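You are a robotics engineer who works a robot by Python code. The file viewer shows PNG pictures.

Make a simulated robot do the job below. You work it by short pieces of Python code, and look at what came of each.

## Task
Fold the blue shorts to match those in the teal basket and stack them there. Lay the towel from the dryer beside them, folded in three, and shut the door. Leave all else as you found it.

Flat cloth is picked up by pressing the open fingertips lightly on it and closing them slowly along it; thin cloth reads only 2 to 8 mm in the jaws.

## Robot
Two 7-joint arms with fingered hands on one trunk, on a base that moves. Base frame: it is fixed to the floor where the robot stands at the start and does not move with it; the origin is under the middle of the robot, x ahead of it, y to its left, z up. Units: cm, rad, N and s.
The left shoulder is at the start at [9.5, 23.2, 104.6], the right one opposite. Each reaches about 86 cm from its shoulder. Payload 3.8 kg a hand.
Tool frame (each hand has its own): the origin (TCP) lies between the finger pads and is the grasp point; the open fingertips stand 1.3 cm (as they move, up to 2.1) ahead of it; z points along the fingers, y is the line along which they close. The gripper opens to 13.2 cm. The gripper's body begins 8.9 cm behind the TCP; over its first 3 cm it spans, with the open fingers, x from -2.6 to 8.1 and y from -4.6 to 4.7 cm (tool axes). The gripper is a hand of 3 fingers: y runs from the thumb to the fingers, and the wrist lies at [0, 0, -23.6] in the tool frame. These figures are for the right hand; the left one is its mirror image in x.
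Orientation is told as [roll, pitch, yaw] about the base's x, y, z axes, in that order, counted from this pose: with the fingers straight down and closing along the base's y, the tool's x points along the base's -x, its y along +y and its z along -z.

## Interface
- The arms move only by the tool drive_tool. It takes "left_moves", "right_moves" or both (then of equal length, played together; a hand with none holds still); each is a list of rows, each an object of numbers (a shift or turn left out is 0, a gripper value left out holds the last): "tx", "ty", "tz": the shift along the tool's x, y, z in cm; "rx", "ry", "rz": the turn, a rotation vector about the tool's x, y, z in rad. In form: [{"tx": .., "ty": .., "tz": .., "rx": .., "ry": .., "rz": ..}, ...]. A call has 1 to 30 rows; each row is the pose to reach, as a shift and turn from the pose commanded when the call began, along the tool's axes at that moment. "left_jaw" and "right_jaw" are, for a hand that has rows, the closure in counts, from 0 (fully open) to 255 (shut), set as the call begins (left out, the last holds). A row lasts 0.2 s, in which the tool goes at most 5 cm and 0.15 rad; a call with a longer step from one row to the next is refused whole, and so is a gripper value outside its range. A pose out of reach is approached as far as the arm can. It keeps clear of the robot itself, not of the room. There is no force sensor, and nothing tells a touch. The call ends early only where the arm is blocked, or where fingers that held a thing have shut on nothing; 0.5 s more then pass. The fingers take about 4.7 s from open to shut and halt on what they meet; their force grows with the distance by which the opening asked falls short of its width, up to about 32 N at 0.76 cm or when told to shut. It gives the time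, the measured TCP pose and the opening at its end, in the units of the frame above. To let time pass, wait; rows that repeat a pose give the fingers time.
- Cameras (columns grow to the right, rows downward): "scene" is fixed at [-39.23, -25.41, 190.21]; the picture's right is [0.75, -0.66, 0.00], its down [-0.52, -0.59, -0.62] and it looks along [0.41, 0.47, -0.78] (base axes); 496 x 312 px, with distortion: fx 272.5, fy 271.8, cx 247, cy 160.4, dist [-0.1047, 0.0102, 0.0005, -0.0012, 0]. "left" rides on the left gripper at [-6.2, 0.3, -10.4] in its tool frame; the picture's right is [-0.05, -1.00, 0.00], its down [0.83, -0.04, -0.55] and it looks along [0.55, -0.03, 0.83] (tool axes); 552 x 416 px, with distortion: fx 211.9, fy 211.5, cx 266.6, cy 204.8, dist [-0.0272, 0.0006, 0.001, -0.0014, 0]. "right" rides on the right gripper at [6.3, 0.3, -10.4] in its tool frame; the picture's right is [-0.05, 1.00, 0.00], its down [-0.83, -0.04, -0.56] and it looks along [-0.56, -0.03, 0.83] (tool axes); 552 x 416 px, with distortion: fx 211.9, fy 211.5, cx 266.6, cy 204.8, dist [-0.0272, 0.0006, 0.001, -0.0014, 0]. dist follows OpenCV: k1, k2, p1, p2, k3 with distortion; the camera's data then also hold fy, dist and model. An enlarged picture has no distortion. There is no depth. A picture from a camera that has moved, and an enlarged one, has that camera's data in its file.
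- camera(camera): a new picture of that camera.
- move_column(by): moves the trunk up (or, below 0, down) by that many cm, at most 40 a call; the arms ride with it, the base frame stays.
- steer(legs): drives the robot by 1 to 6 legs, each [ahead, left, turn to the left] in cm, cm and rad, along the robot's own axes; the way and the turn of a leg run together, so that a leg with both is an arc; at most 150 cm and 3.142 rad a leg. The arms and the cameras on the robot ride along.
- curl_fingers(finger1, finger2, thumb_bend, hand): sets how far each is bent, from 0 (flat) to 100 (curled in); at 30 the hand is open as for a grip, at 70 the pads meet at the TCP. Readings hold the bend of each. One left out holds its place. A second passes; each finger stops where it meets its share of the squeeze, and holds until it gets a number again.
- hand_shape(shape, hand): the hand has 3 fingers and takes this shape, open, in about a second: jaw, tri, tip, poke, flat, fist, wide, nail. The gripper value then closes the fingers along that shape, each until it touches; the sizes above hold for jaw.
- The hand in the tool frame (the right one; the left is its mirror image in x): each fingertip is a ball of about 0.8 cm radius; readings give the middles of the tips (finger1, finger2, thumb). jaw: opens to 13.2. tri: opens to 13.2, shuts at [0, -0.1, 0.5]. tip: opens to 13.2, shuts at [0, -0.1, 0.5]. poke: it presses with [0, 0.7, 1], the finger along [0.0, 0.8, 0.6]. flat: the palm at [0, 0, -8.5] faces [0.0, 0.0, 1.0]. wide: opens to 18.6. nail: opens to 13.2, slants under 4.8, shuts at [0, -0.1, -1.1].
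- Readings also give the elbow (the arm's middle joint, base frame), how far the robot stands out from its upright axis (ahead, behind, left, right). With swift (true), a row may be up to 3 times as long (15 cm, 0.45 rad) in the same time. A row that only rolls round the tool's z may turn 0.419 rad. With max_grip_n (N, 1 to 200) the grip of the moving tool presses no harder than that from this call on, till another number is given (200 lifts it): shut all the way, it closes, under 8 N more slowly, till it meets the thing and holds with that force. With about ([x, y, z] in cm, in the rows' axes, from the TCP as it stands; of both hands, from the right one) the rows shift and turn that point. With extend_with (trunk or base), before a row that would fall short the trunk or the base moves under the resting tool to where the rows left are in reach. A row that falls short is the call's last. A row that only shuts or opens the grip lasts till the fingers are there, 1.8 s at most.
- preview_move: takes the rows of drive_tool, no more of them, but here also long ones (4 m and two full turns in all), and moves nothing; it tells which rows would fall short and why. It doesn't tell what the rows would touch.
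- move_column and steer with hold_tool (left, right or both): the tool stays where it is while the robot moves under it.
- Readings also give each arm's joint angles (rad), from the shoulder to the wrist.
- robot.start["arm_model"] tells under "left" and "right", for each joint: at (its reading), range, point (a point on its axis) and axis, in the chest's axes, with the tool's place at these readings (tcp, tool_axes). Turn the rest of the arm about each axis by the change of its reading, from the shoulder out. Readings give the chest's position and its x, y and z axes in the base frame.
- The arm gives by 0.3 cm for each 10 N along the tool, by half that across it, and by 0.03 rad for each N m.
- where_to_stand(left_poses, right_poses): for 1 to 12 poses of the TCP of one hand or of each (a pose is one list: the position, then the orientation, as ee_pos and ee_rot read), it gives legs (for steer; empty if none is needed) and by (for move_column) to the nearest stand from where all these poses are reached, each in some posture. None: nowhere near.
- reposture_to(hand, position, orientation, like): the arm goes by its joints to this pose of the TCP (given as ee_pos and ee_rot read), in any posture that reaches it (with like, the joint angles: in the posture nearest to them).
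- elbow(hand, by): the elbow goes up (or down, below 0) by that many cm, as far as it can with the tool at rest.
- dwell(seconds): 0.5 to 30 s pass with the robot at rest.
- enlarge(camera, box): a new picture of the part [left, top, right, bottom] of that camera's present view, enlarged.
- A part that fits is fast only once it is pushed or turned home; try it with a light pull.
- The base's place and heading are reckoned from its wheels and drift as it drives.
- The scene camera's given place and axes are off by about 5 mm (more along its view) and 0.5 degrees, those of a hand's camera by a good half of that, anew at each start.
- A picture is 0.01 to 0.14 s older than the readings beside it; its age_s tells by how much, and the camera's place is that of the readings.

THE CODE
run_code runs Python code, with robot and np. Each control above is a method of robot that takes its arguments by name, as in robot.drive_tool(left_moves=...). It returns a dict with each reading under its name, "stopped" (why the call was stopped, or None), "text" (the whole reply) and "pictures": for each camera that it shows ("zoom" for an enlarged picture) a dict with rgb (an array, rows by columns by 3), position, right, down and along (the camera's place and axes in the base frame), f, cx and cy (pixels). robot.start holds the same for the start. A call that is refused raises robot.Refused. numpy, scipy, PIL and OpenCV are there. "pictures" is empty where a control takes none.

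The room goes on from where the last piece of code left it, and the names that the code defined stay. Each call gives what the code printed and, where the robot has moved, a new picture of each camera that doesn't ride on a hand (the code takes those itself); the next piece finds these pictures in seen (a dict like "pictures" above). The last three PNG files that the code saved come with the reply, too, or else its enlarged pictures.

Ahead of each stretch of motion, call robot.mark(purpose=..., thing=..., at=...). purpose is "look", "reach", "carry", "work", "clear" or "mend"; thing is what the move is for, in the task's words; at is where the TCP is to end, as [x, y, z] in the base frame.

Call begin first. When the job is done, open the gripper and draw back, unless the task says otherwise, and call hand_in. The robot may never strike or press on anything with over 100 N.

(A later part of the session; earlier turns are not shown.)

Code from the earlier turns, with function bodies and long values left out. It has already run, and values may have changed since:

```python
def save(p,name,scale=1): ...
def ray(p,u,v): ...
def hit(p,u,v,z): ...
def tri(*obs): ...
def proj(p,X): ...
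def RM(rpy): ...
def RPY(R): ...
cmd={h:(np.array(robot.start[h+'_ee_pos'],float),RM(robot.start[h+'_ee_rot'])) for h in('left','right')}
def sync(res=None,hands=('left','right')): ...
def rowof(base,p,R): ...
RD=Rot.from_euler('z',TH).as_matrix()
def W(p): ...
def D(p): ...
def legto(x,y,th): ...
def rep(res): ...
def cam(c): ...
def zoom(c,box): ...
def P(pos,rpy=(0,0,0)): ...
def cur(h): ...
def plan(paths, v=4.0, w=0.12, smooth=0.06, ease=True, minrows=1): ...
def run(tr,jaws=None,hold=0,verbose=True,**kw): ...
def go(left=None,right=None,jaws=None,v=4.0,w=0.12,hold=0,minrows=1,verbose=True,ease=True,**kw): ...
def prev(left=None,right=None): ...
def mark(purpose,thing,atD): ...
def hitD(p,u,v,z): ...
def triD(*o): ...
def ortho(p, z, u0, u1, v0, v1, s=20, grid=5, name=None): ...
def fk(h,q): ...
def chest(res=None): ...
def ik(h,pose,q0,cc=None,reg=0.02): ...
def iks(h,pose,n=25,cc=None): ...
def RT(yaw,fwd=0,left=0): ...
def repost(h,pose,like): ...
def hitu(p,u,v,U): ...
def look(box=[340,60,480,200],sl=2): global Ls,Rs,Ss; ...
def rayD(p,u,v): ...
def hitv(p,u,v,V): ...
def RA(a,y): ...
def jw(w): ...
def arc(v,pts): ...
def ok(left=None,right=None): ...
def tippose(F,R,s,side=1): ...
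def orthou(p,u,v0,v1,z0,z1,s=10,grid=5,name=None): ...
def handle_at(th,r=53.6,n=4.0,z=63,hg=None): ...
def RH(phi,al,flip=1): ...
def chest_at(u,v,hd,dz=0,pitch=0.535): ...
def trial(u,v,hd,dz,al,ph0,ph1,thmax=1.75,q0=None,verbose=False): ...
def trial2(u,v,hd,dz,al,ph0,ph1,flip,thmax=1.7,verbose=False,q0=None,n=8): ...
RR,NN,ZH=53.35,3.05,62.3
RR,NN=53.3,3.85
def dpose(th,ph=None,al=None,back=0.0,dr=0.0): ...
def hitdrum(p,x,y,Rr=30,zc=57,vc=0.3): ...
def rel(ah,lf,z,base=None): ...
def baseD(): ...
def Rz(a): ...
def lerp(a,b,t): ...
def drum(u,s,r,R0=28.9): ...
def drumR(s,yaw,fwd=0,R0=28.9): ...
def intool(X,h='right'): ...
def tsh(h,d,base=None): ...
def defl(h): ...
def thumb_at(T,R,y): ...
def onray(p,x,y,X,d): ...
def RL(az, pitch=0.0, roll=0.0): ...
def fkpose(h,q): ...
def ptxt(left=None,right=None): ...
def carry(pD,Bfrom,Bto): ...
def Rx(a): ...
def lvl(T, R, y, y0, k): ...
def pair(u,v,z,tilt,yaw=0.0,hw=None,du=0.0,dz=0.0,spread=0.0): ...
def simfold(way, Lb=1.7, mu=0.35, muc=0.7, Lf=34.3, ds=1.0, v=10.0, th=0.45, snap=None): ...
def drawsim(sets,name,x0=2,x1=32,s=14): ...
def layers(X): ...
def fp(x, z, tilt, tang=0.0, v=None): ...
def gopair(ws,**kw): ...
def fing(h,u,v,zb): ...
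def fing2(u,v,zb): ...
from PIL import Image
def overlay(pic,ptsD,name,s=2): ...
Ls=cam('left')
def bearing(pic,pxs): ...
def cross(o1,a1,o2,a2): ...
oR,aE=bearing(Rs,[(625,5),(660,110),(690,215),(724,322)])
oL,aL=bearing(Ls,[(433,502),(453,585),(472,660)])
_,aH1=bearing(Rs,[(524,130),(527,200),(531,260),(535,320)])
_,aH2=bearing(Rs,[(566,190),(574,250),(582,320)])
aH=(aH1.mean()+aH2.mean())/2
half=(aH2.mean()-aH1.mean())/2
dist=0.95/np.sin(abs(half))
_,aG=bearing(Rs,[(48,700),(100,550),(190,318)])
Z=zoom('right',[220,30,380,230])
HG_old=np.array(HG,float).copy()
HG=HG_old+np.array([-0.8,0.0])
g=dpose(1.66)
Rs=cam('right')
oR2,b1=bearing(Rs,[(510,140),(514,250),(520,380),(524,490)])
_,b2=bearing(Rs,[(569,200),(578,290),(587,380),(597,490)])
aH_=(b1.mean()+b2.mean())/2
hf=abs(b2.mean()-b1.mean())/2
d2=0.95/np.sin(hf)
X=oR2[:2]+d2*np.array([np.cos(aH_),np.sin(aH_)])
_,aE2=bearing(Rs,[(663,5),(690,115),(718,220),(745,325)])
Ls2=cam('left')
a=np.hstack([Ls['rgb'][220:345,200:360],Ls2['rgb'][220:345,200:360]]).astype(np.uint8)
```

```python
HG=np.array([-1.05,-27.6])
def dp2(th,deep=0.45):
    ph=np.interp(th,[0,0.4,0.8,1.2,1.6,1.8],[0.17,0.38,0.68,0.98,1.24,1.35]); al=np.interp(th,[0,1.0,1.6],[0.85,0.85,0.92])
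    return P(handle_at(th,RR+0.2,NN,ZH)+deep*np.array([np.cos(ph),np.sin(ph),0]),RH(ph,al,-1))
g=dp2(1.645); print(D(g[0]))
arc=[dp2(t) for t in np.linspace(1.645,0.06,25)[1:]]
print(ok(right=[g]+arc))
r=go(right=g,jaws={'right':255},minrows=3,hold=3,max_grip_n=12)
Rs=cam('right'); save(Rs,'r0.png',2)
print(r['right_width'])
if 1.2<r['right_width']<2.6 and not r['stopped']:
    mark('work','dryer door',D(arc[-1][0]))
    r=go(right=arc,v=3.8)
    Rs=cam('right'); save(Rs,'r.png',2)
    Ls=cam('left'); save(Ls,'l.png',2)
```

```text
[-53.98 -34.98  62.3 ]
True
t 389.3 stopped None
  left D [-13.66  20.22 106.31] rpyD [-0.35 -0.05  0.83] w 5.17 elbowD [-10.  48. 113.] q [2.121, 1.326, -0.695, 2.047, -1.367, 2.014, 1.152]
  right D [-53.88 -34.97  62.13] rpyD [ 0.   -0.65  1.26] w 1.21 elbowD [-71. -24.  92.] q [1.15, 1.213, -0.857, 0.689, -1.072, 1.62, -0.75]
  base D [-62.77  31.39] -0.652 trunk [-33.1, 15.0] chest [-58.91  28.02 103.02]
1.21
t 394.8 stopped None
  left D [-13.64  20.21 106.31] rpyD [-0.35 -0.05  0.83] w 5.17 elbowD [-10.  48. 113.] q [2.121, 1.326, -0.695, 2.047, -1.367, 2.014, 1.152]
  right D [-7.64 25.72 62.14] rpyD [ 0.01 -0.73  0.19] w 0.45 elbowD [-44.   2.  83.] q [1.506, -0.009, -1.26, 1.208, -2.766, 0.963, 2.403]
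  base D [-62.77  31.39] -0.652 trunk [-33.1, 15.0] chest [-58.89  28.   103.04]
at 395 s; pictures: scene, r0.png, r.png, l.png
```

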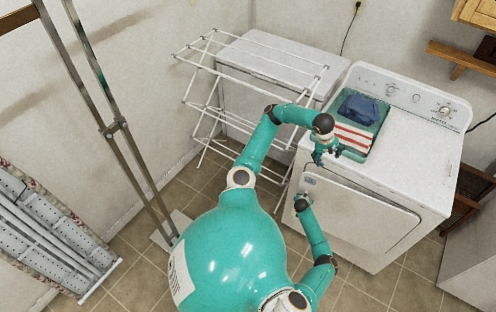

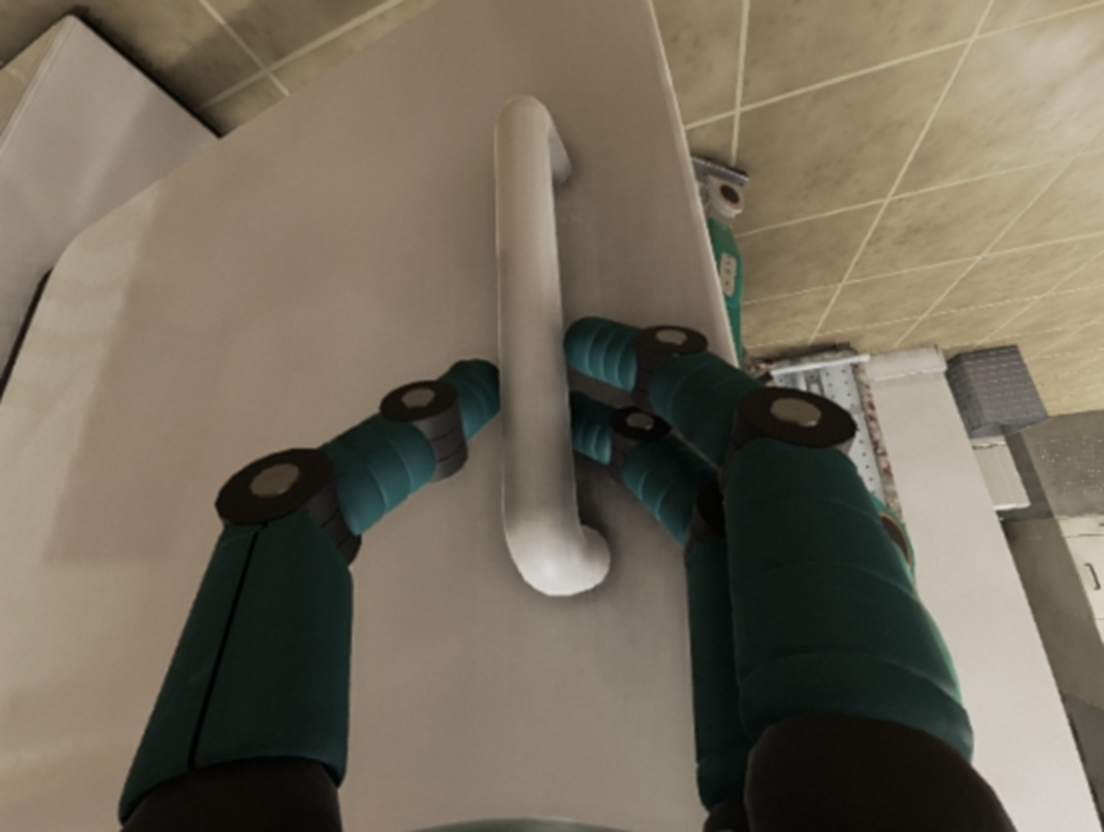

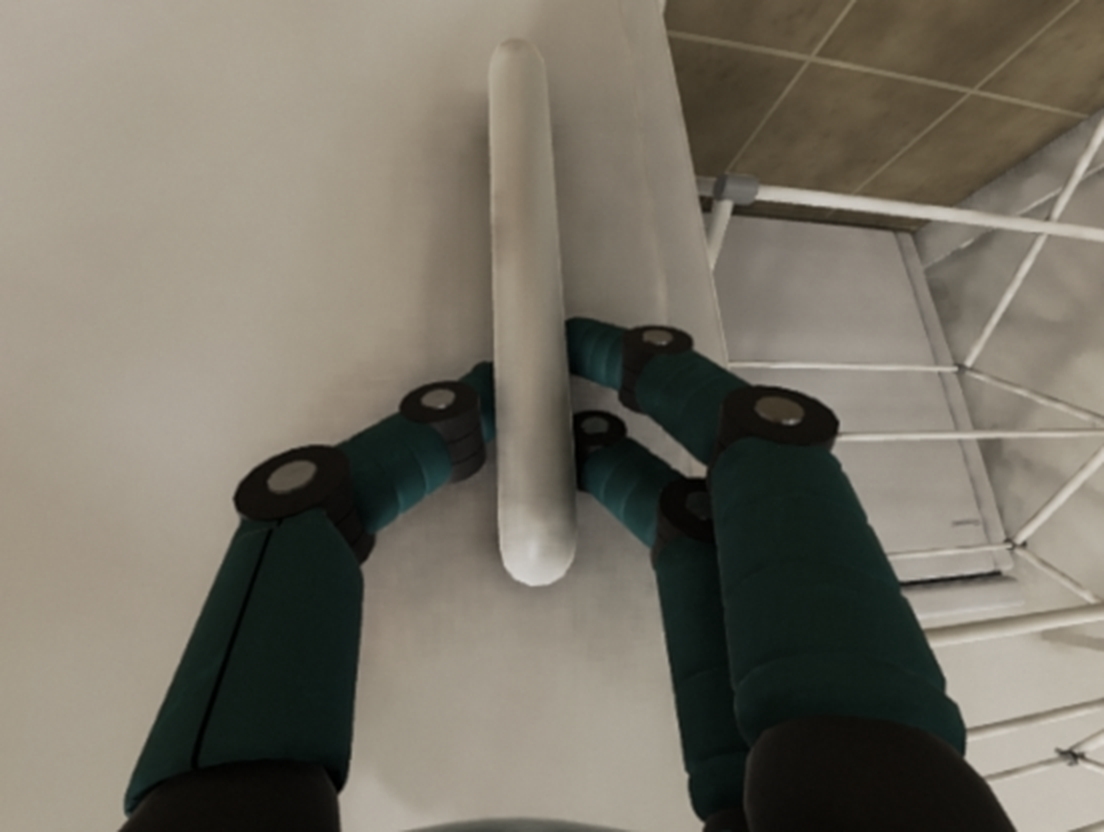

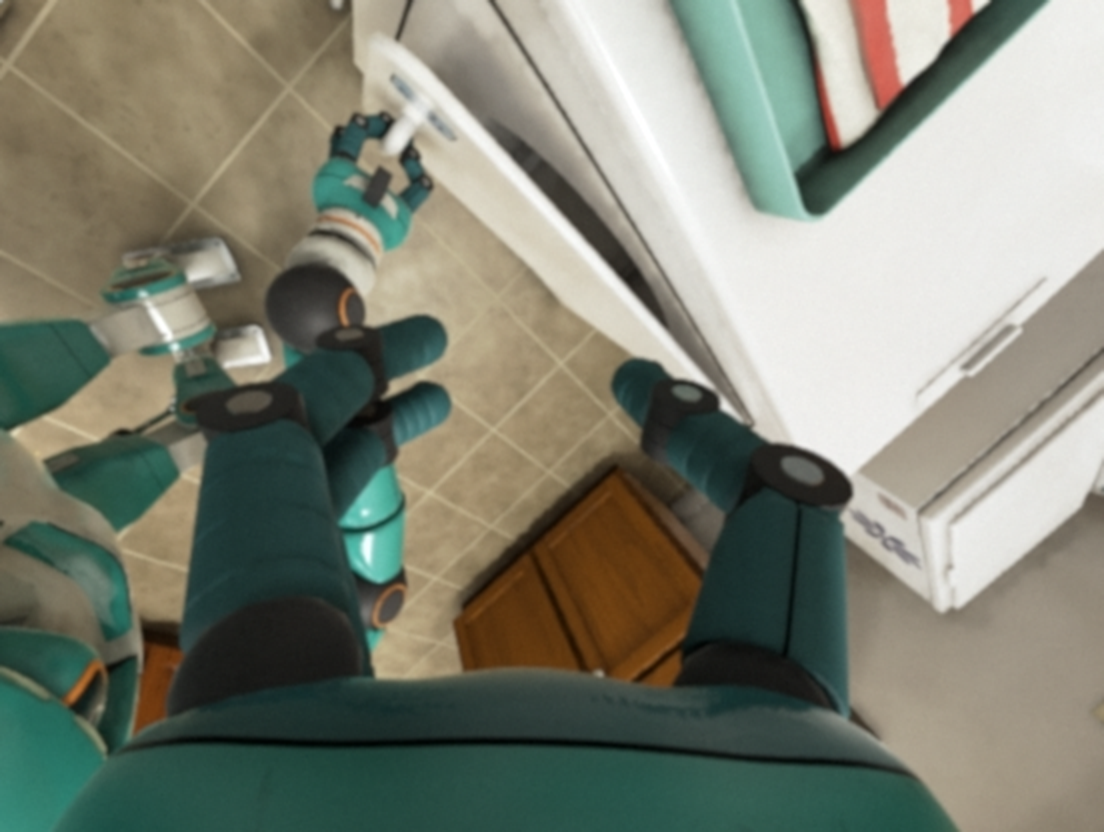

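```python
oR3,c1=bearing(Rs,[(489,90),(492,250),(496,400),(499,520)]); _,c2=bearing(Rs,[(548,90),(560,250),(570,400),(577,520)])
aH3=(c1.mean()+c2.mean())/2; hf=abs(c2.mean()-c1.mean())/2
d3=0.95/np.sin(hf); X=oR3[:2]+d3*np.array([np.cos(aH3),np.sin(aH3)]); print(oR3,d3,X,'model',handle_at(0.06,RR+0.2,NN,0))
Z=zoom('left',[165,0,395,225]); save(Z,'z.png',2)
print('seam',[hitD(Ls,x/2,y/2,83.2).round(2) for x,y in [(494,2),(600,170),(700,345),(745,420)]])
print('door top',[hitD(Ls,x/2,y/2,83).round(2) for x,y in [(410,62),(500,165),(600,280),(690,375)]])
Zs=zoom('scene',[285,155,430,270]); save(Zs,'s.png',2)
print(defl('right'))
```

```text
[-19.2   23.61  65.87] 10.473968285616753 [-8.88 25.4 ] model [-8.1  25.57  0.  ]
seam [array([-0.11, 26.84, 83.2 ]), array([ 0.03, 14.65, 83.2 ]), array([-0.36, -6.6 , 83.2 ]), array([ -0.31, -22.12,  83.2 ])]
door top [array([-6.29, 27.9 , 83.  ]), array([-5.77, 20.06, 83.  ]), array([-4.86,  7.56, 83.  ]), array([-2.94, -9.16, 83.  ])]
[0.09 0.05 0.14]
at 395 s; pictures: z.png, s.png
```

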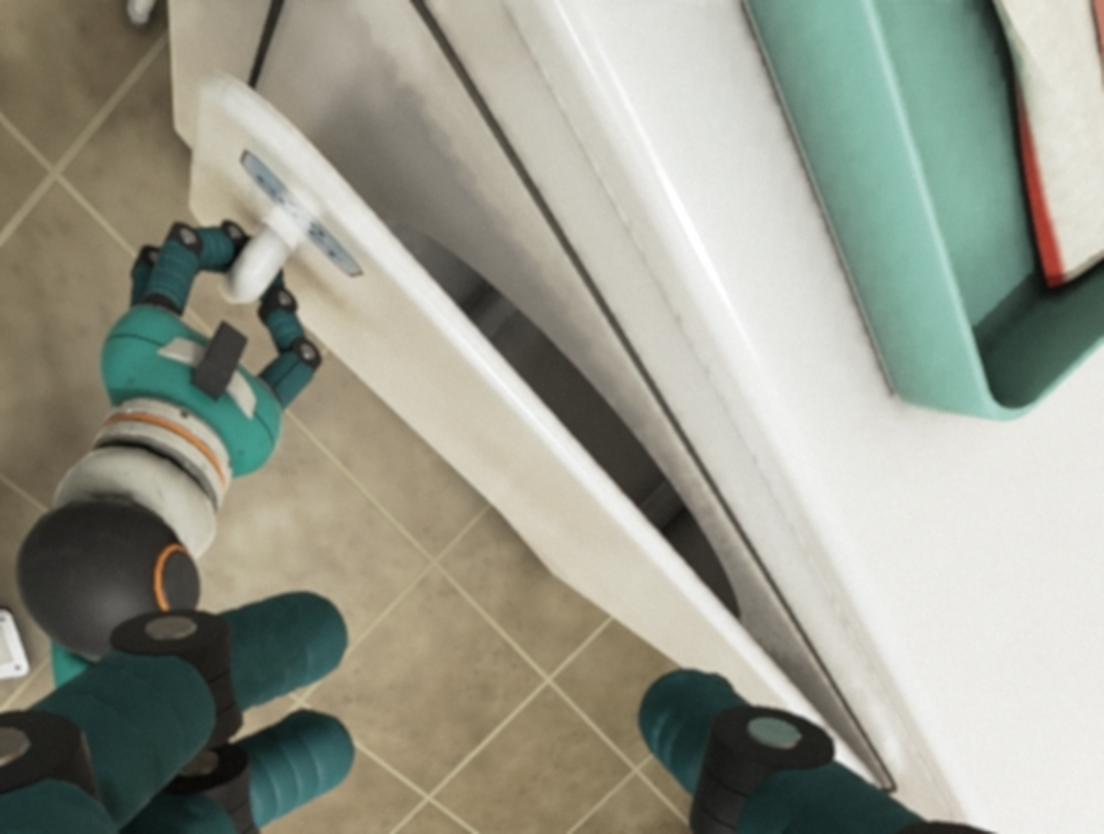

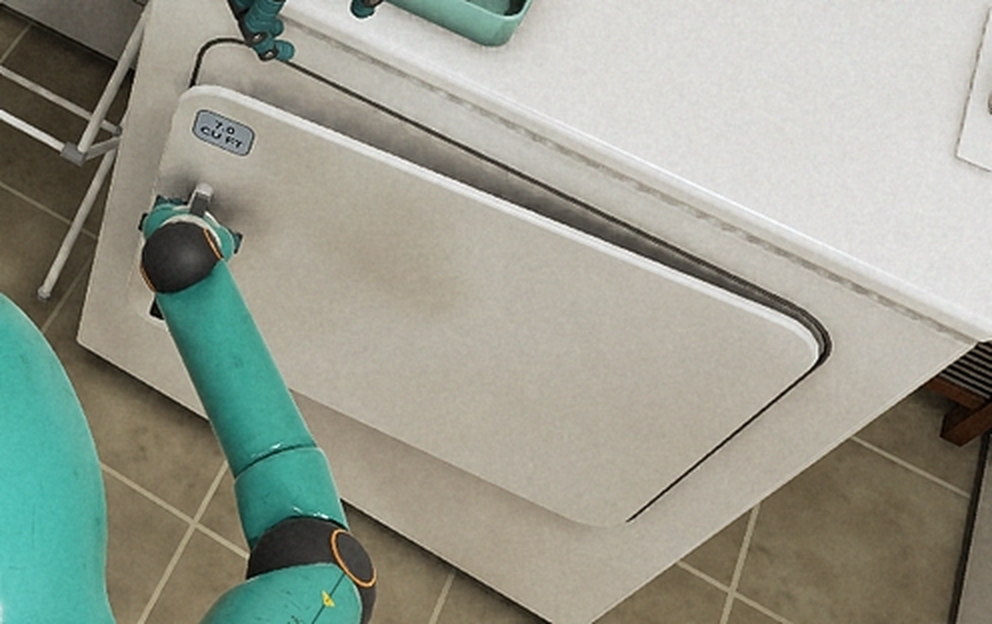

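```python
p0,R0=cur('right'); print(p0)
def push_to(du,rows):
    return go(right=P(p0+np.array([du,0.25*min(du,4.5)/4.5,0]),R0),v=1.2,minrows=rows,verbose=False)
mark('work','dryer door',p0+np.array([5.2,0.25,0]))
for du,rows in [(4.4,5),(5.0,1),(5.5,1),(6.0,1)]:
    r=push_to(du,rows); e=(np.array(r['right_ee_pos'])-cmd['right'][0])@RD
    print(du,D(r['right_ee_pos']),e.round(2),r['right_width'],r['stopped'])
    if r['stopped'] or e[0]<-0.45: break
rep(r)
Z=zoom('left',[165,0,395,225]); save(Z,'z.png',2)
Zs=zoom('scene',[285,155,430,270]); save(Zs,'s.png',2)
Rs=cam('right'); save(Rs,'r.png',2)
```

```text
[-7.66 25.66 62.3 ]
   right off cmd by [-0.31  0.2  -0.16]
4.4 [-3.57 26.1  62.14] [-0.31  0.2  -0.16] 0.49 None
   right off cmd by [-0.21  0.21 -0.13]
5.0 [-2.87 26.13 62.17] [-0.21  0.21 -0.13] 0.5 None
   right off cmd by [-0.39  0.24 -0.14]
5.5 [-2.55 26.16 62.16] [-0.39  0.24 -0.14] 0.5 None
   right off cmd by [-0.64  0.29 -0.18]
6.0 [-2.3  26.2  62.12] [-0.64  0.29 -0.18] 0.52 None
t 398.1 stopped None
  left D [-13.8   20.21 106.37] rpyD [-0.35 -0.05  0.83] w 5.17 elbowD [-10.  48. 113.] q [2.115, 1.328, -0.695, 2.051, -1.368, 2.011, 1.152]
  right D [-2.3  26.2  62.12] rpyD [ 0.02 -0.72  0.19] w 0.52 elbowD [-41.   6.  88.] q [1.663, -0.161, -1.309, 0.805, -2.56, 0.756, 2.318]
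  base D [-62.78  31.38] -0.652 trunk [-33.1, 15.0] chest [-59.07  28.03 103.16]
at 398 s; pictures: scene, z.png, s.png, r.png
```

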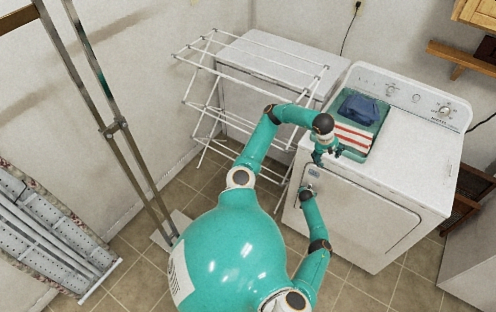

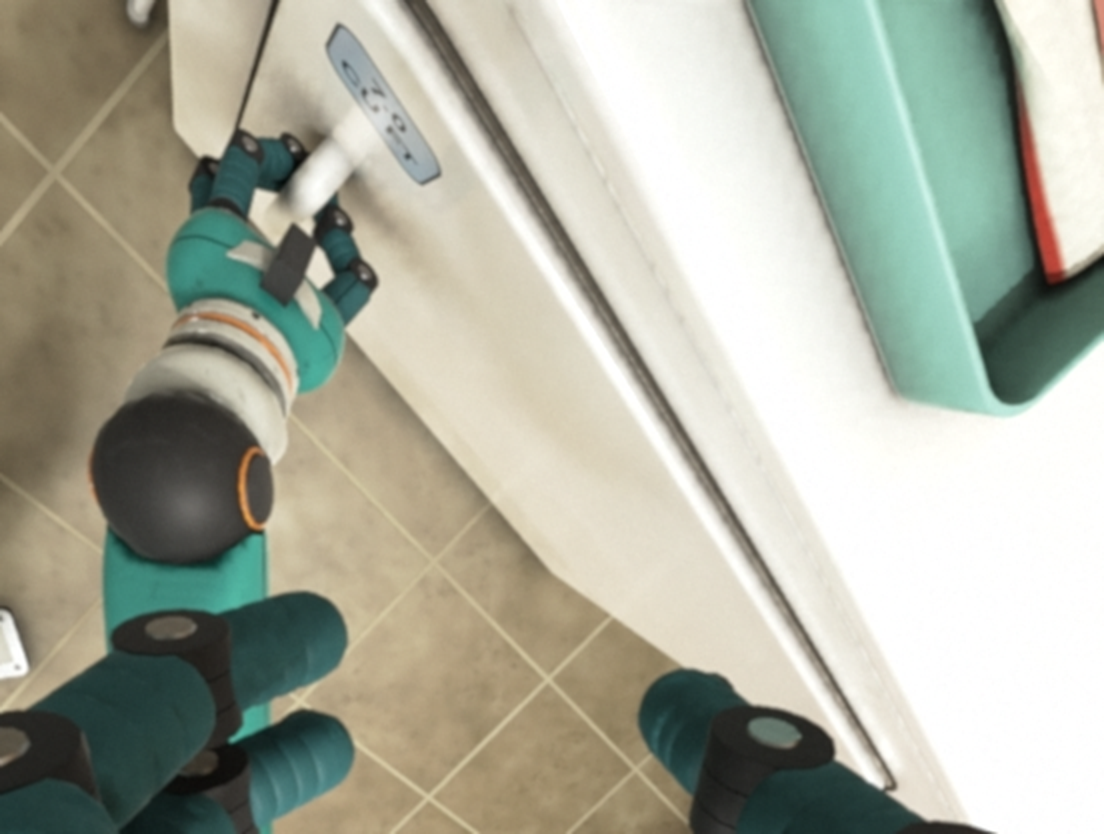

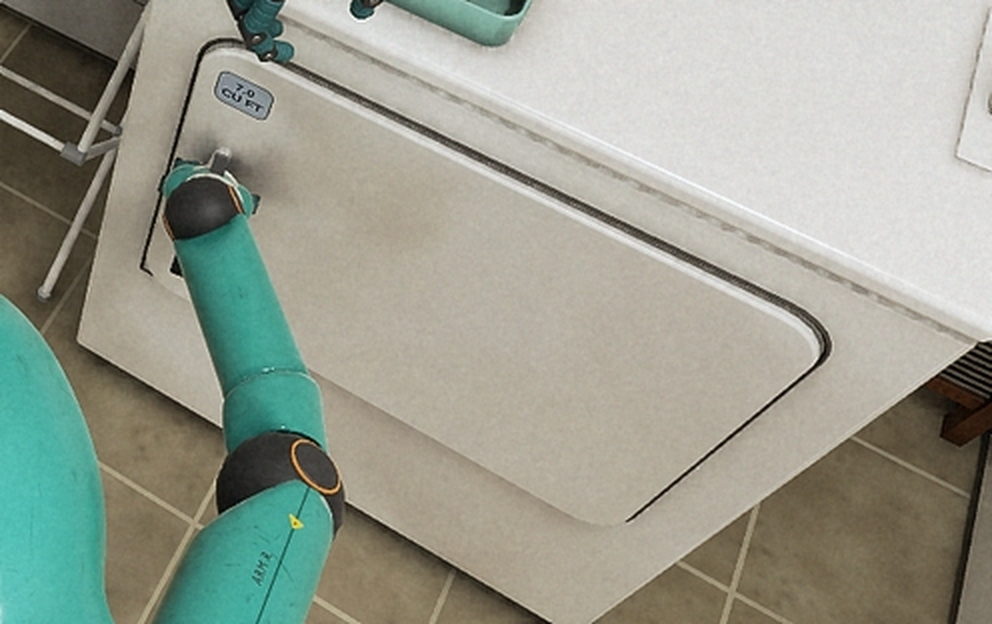

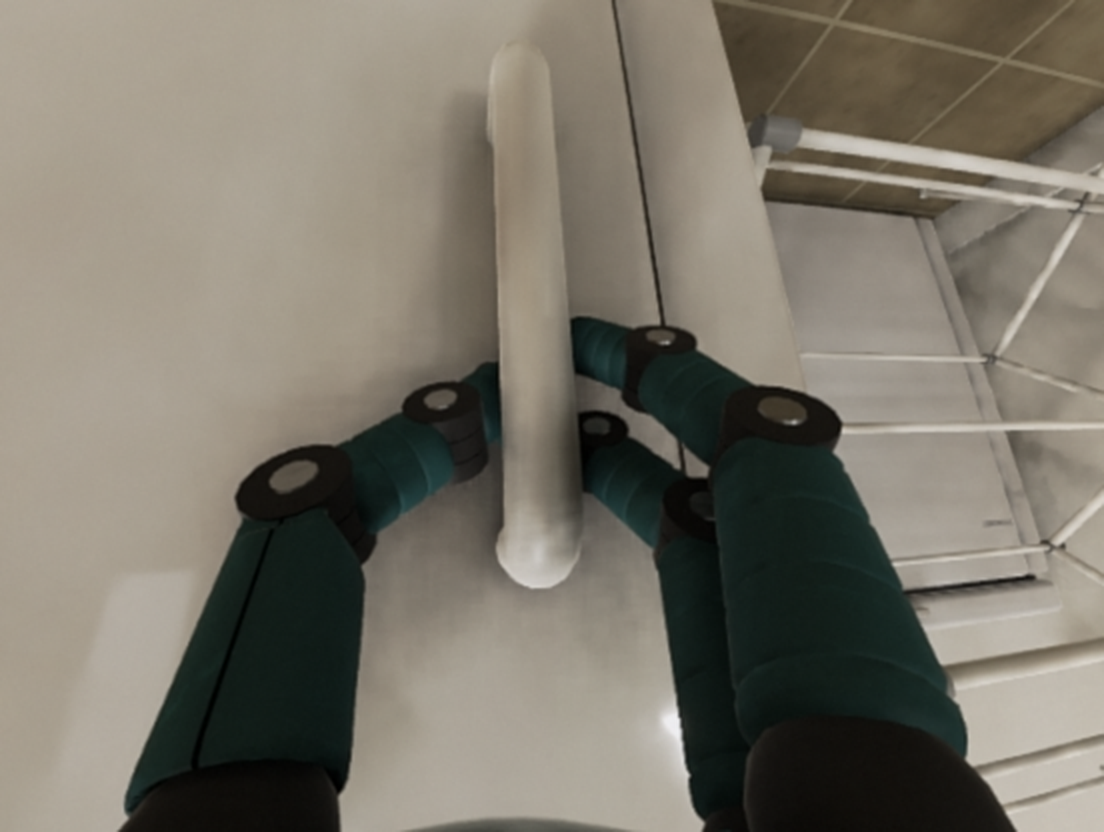

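```python
def walk(o,name,depth=0):
    if isinstance(o,dict):
        if 'rgb' in o and 'position' in o: yield name,o
        elif depth<3:
            for k,v in list(o.items()): yield from walk(v,name+'['+repr(k)+']',depth+1)
    elif isinstance(o,(list,tuple)) and depth<2 and len(o)<30:
        for i,v in enumerate(o): yield from walk(v,name+'[%d]'%i,depth+1)
for k,v in list(globals().items()):
    if k.startswith('__'): continue
    for n,o in walk(v,k):
        if np.linalg.norm(np.array(o['position'])-[-39.23,-25.41,190.21])<1: print(n,o['rgb'].shape,round(o['f']),round(o['cx']),round(o['cy']),np.round(o['along'],2))
S=cam('scene'); S0=robot.start['pictures']['scene']
box=(290,155,430,270)
a=[np.array(Image.fromarray(x['rgb'].astype(np.uint8)).crop(box).resize((140*6,115*6),Image.BICUBIC)) for x in (S0,S)]
Image.fromarray(np.hstack(a)).save('cmp.png')
```

```text
seen['scene'] (312, 496, 3) 272 247 160 [ 0.41  0.46 -0.78]
z1 (312, 496, 3) 1014 -158 275 [ 0.41  0.46 -0.78]
z2 (312, 496, 3) 1322 -584 210 [ 0.41  0.46 -0.78]
S0 (312, 496, 3) 272 247 160 [ 0.41  0.46 -0.78]
Z0 (312, 496, 3) 323 140 150 [ 0.41  0.46 -0.78]
za (312, 496, 3) 476 1 58 [ 0.41  0.46 -0.78]
ze (312, 496, 3) 944 -512 275 [ 0.41  0.46 -0.78]
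zf (312, 496, 3) 479 242 259 [ 0.41  0.46 -0.78]
S1 (312, 496, 3) 272 247 160 [ 0.41  0.46 -0.78]
Za (312, 496, 3) 1993 -650 538 [ 0.41  0.46 -0.78]
Zb (312, 496, 3) 955 -125 277 [ 0.41  0.46 -0.78]
Za2 (312, 496, 3) 2002 -599 538 [ 0.41  0.46 -0.78]
Zs (312, 496, 3) 685 -48 14 [ 0.41  0.46 -0.78]
Sy (312, 496, 3) 1728 -852 220 [ 0.41  0.46 -0.78]
p['pictures']['scene'] (312, 496, 3) 272 247 160 [ 0.41  0.46 -0.78]
Sx (312, 496, 3) 1486 -750 179 [ 0.41  0.46 -0.78]
Sr (312, 496, 3) 485 155 194 [ 0.41  0.46 -0.78]
Ss (312, 496, 3) 846 -110 280 [ 0.41  0.46 -0.78]
Sa (312, 496, 3) 3603 -1810 148 [ 0.41  0.46 -0.78]
Sb (312, 496, 3) 1711 -1086 414 [ 0.41  0.46 -0.78]
pp['scene'] (312, 496, 3) 272 247 160 [ 0.41  0.46 -0.78]
Sr2 (312, 496, 3) 485 155 194 [ 0.41  0.46 -0.78]
S (312, 496, 3) 272 247 160 [ 0.41  0.46 -0.78]
Zs2 (312, 496, 3) 950 -359 -106 [ 0.41  0.46 -0.78]
Zt (312, 496, 3) 1704 -327 -124 [ 0.41  0.46 -0.78]
Sz (312, 496, 3) 1862 -458 328 [ 0.41  0.46 -0.78]
Sz2 (312, 496, 3) 1738 -488 508 [ 0.41  0.46 -0.78]
Sz3 (312, 496, 3) 2501 -896 615 [ 0.41  0.46 -0.78]
at 398 s; pictures: cmp.png
```

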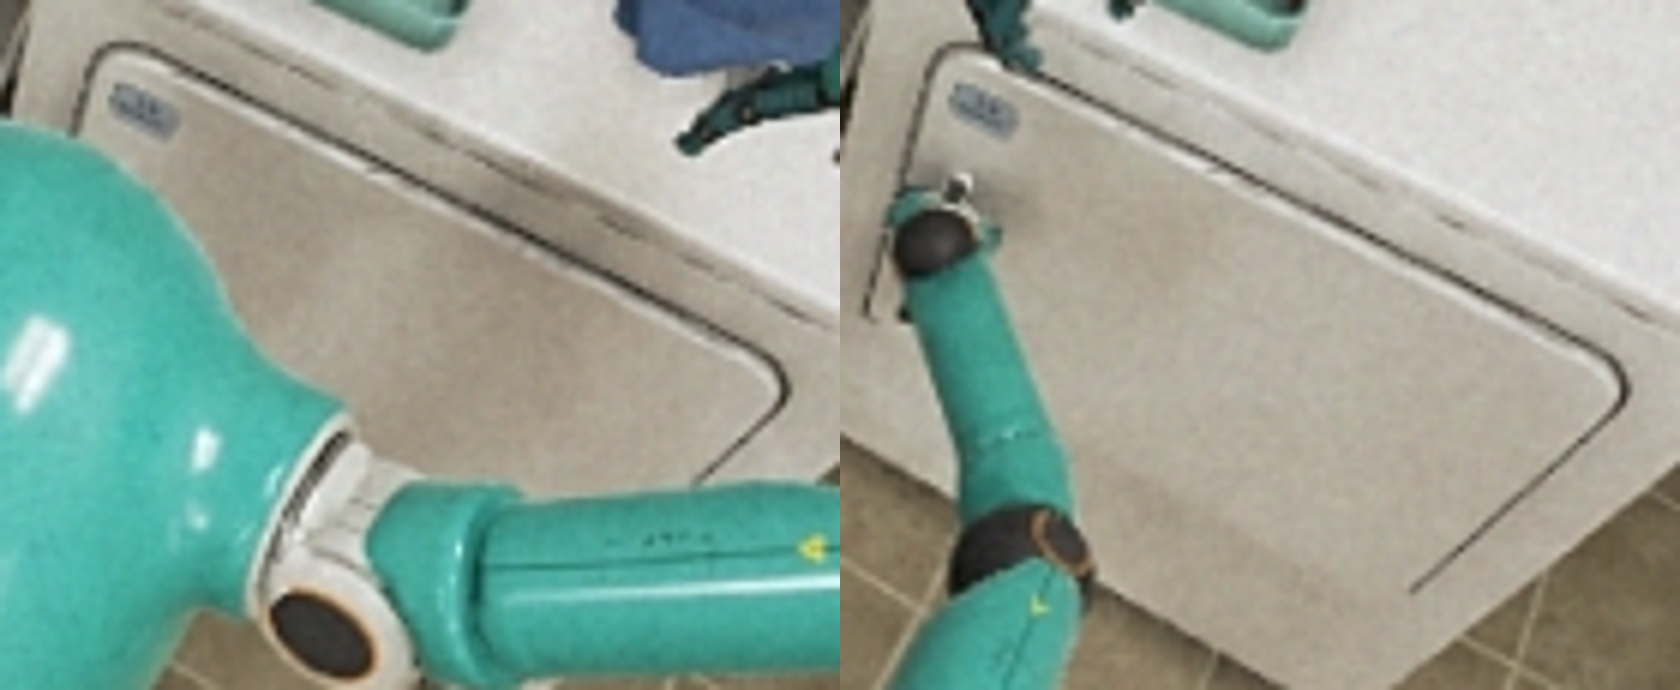

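```python
pc,Rc=cur('right')
rel1=P([-3.15,25.95,62.3],Rc)
b1_=P(np.array([-3.15,25.95,62.3])-6*Rc[:,2]+np.array([-2.0,0,-1.0]),Rc)
fin=P([-20,14,72],RH(0.3,0.95,-1))
print(ok(right=[rel1,b1_,fin]))
mark('clear','dryer door',D(fin[0]))
r=go(right=rel1,jaws={'right':jw(4.6)},minrows=5,hold=1,max_grip_n=200)
print(r['right_width'])
if r['right_width']>3.6 and not r['stopped']:
    r=go(right=[b1_,fin],jaws={'right':jw(4.6)},v=3.5)
S=cam('scene')
a=[np.array(Image.fromarray(x['rgb'].astype(np.uint8)).crop(box).resize((140*6,115*6),Image.BICUBIC)) for x in (S0,S)]
Image.fromarray(np.hstack(a)).save('cmp.png')
Z=zoom('left',[165,0,395,225]); save(Z,'z.png',2)
Zs3=zoom('scene',[285,155,430,270]); save(Zs3,'s.png',2)
```

```text
True
t 399.4 stopped None
  left D [-13.63  20.22 106.31] rpyD [-0.35 -0.05  0.83] w 5.17 elbowD [-10.  48. 113.] q [2.115, 1.328, -0.695, 2.051, -1.368, 2.011, 1.152]
  right D [-3.08 25.97 62.24] rpyD [ 0.   -0.72  0.2 ] w 4.75 elbowD [-42.   5.  87.] q [1.648, -0.12, -1.316, 0.895, -2.597, 0.792, 2.351]
  base D [-62.77  31.39] -0.652 trunk [-33.1, 15.0] chest [-58.95  28.06 103.15]
4.75
t 401.4 stopped None
  left D [-13.64  20.23 106.32] rpyD [-0.35 -0.05  0.83] w 5.17 elbowD [-10.  48. 113.] q [2.119, 1.328, -0.695, 2.049, -1.367, 2.011, 1.152]
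  right D [-20.03  13.95  71.91] rpyD [-0.   -0.63  0.3 ] w 4.66 elbowD [-49. -15.  90.] q [1.606, 0.571, -1.253, 2.005, -2.438, 1.218, 2.421]
  base D [-62.77  31.39] -0.652 trunk [-33.1, 15.0] chest [-58.93  28.   103.09]
at 401 s; pictures: scene, cmp.png, z.png, s.png
```

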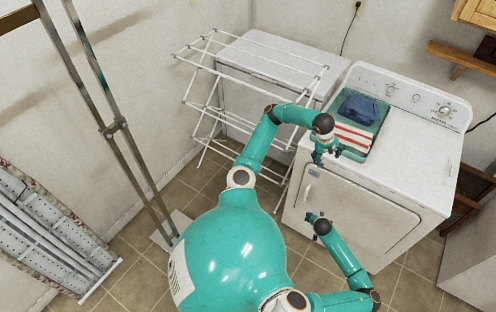

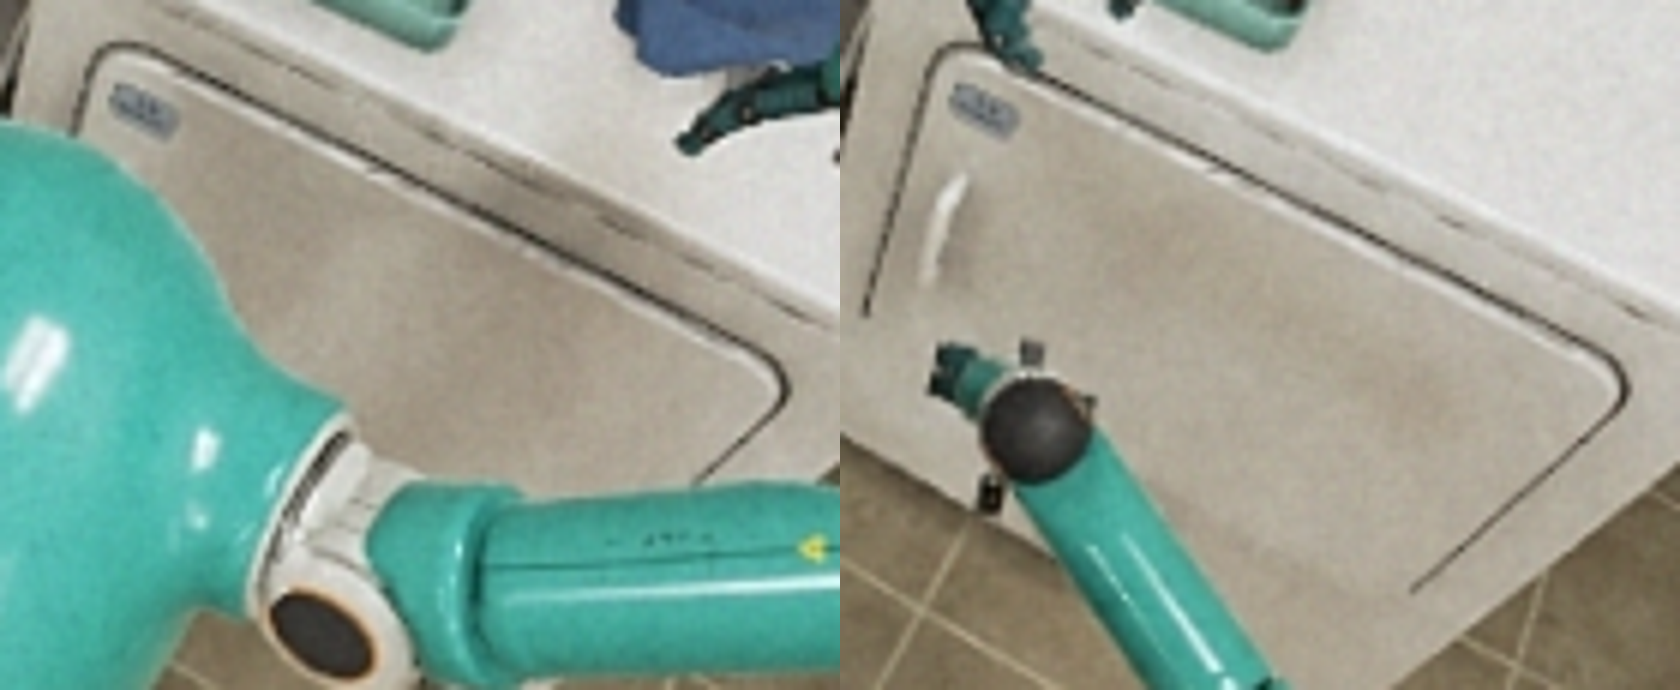

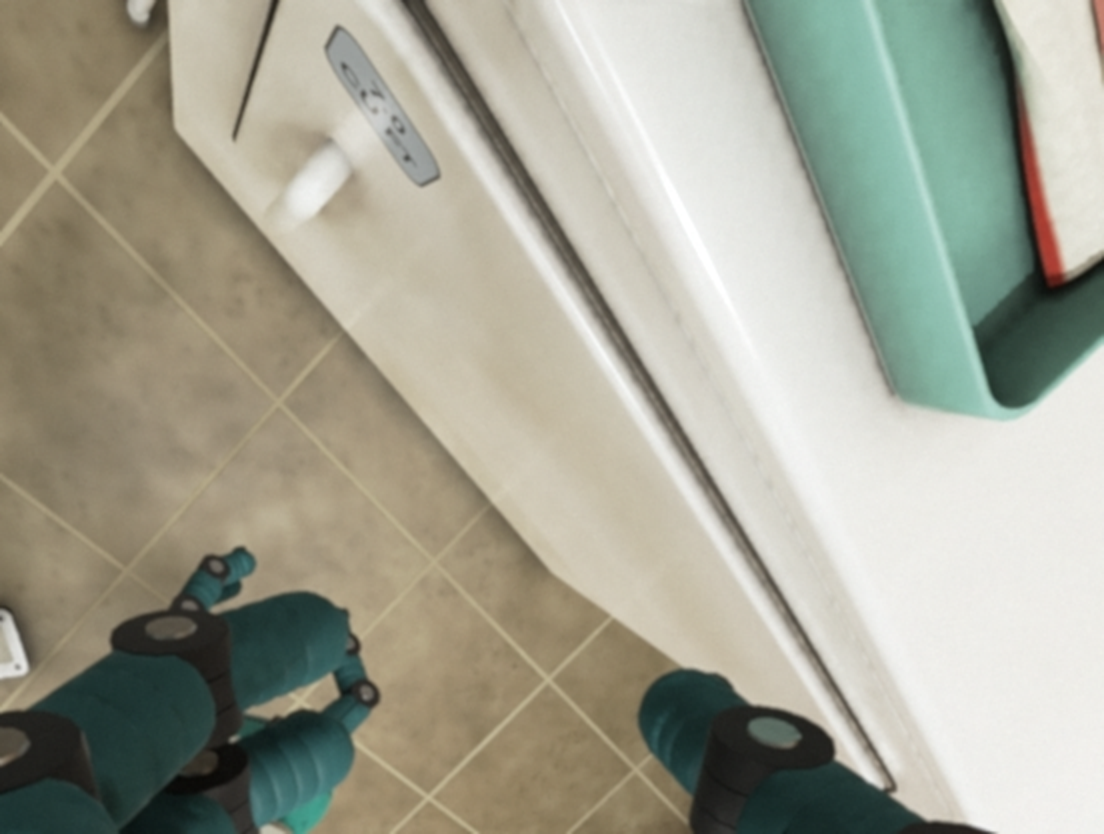

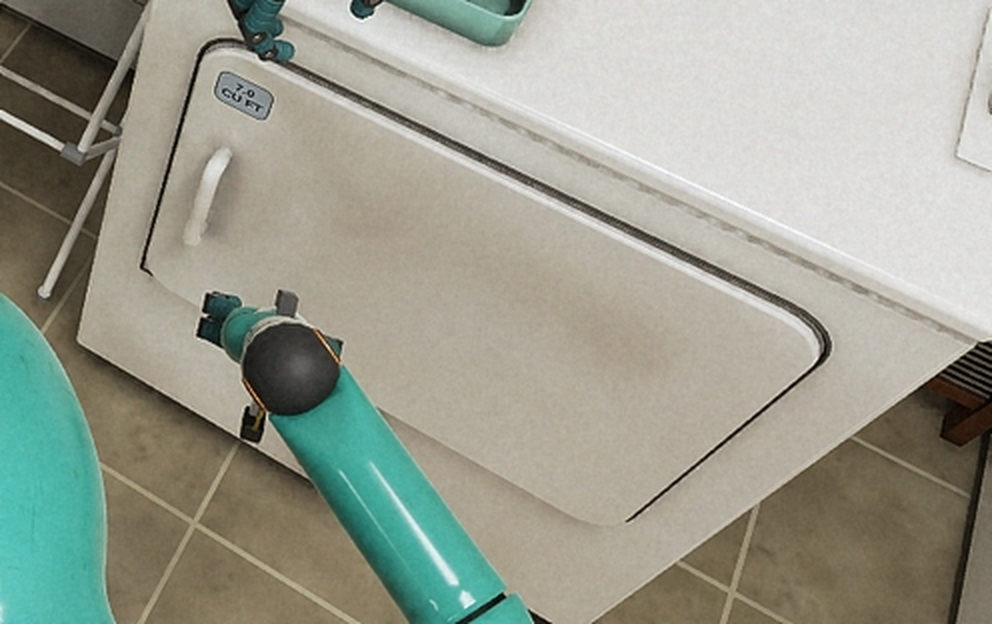

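```python
Zb_=zoom('scene',[305,80,400,170]); save(Zb_,'basket.png',2)
Zc_=zoom('scene',[335,55,480,145]); save(Zc_,'console.png',2)
S=cam('scene')
Image.fromarray(np.vstack([S0['rgb'],S['rgb']]).astype(np.uint8)).resize((992,1248),Image.LANCZOS).save('cmp.png')
```

```text
at 401 s; pictures: basket.png, console.png, cmp.png
```

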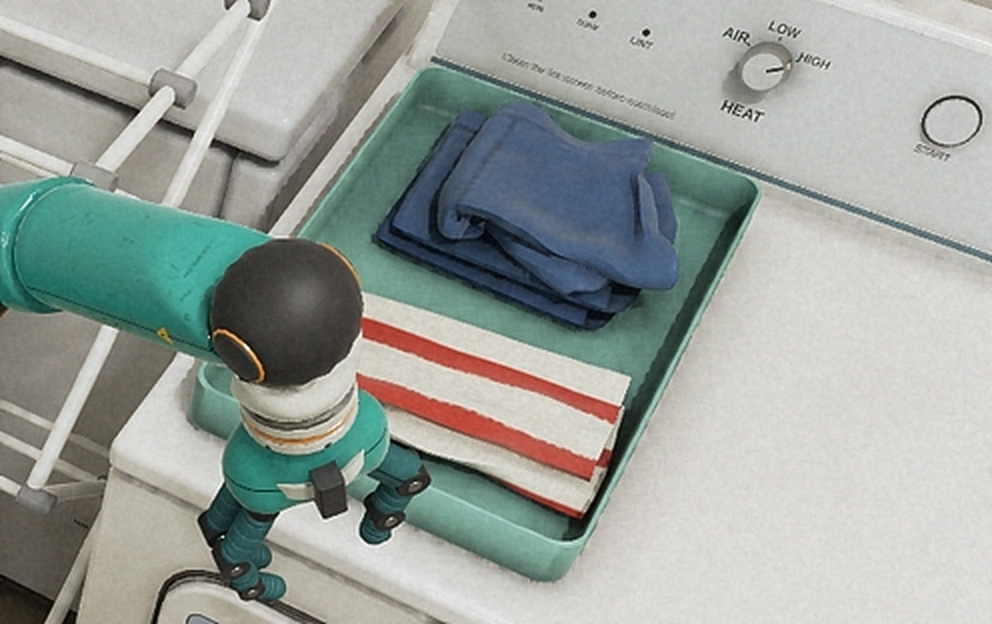

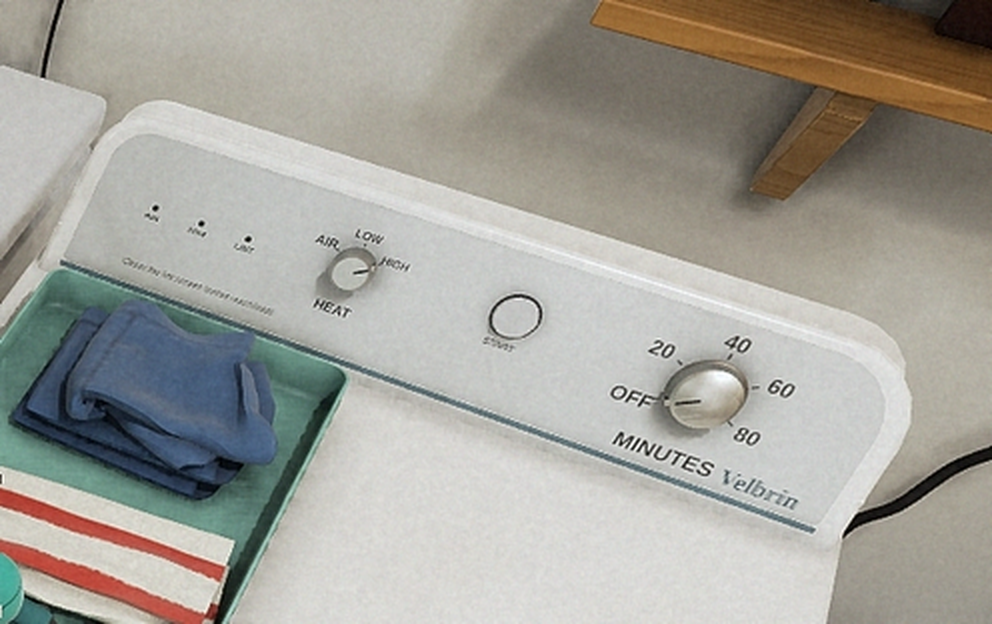

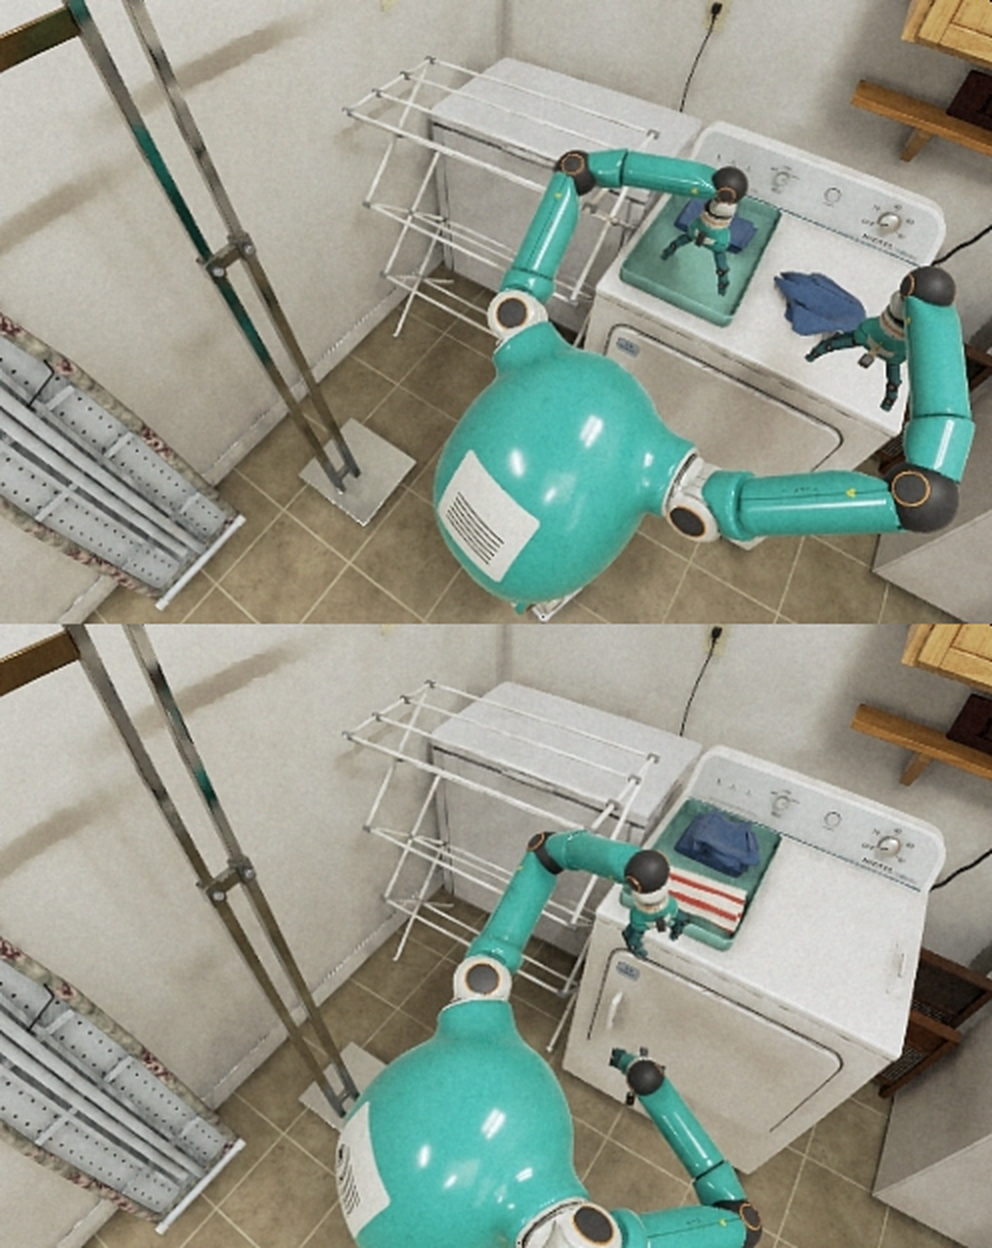

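Request:
hand_in()

```text
Handed in.
```

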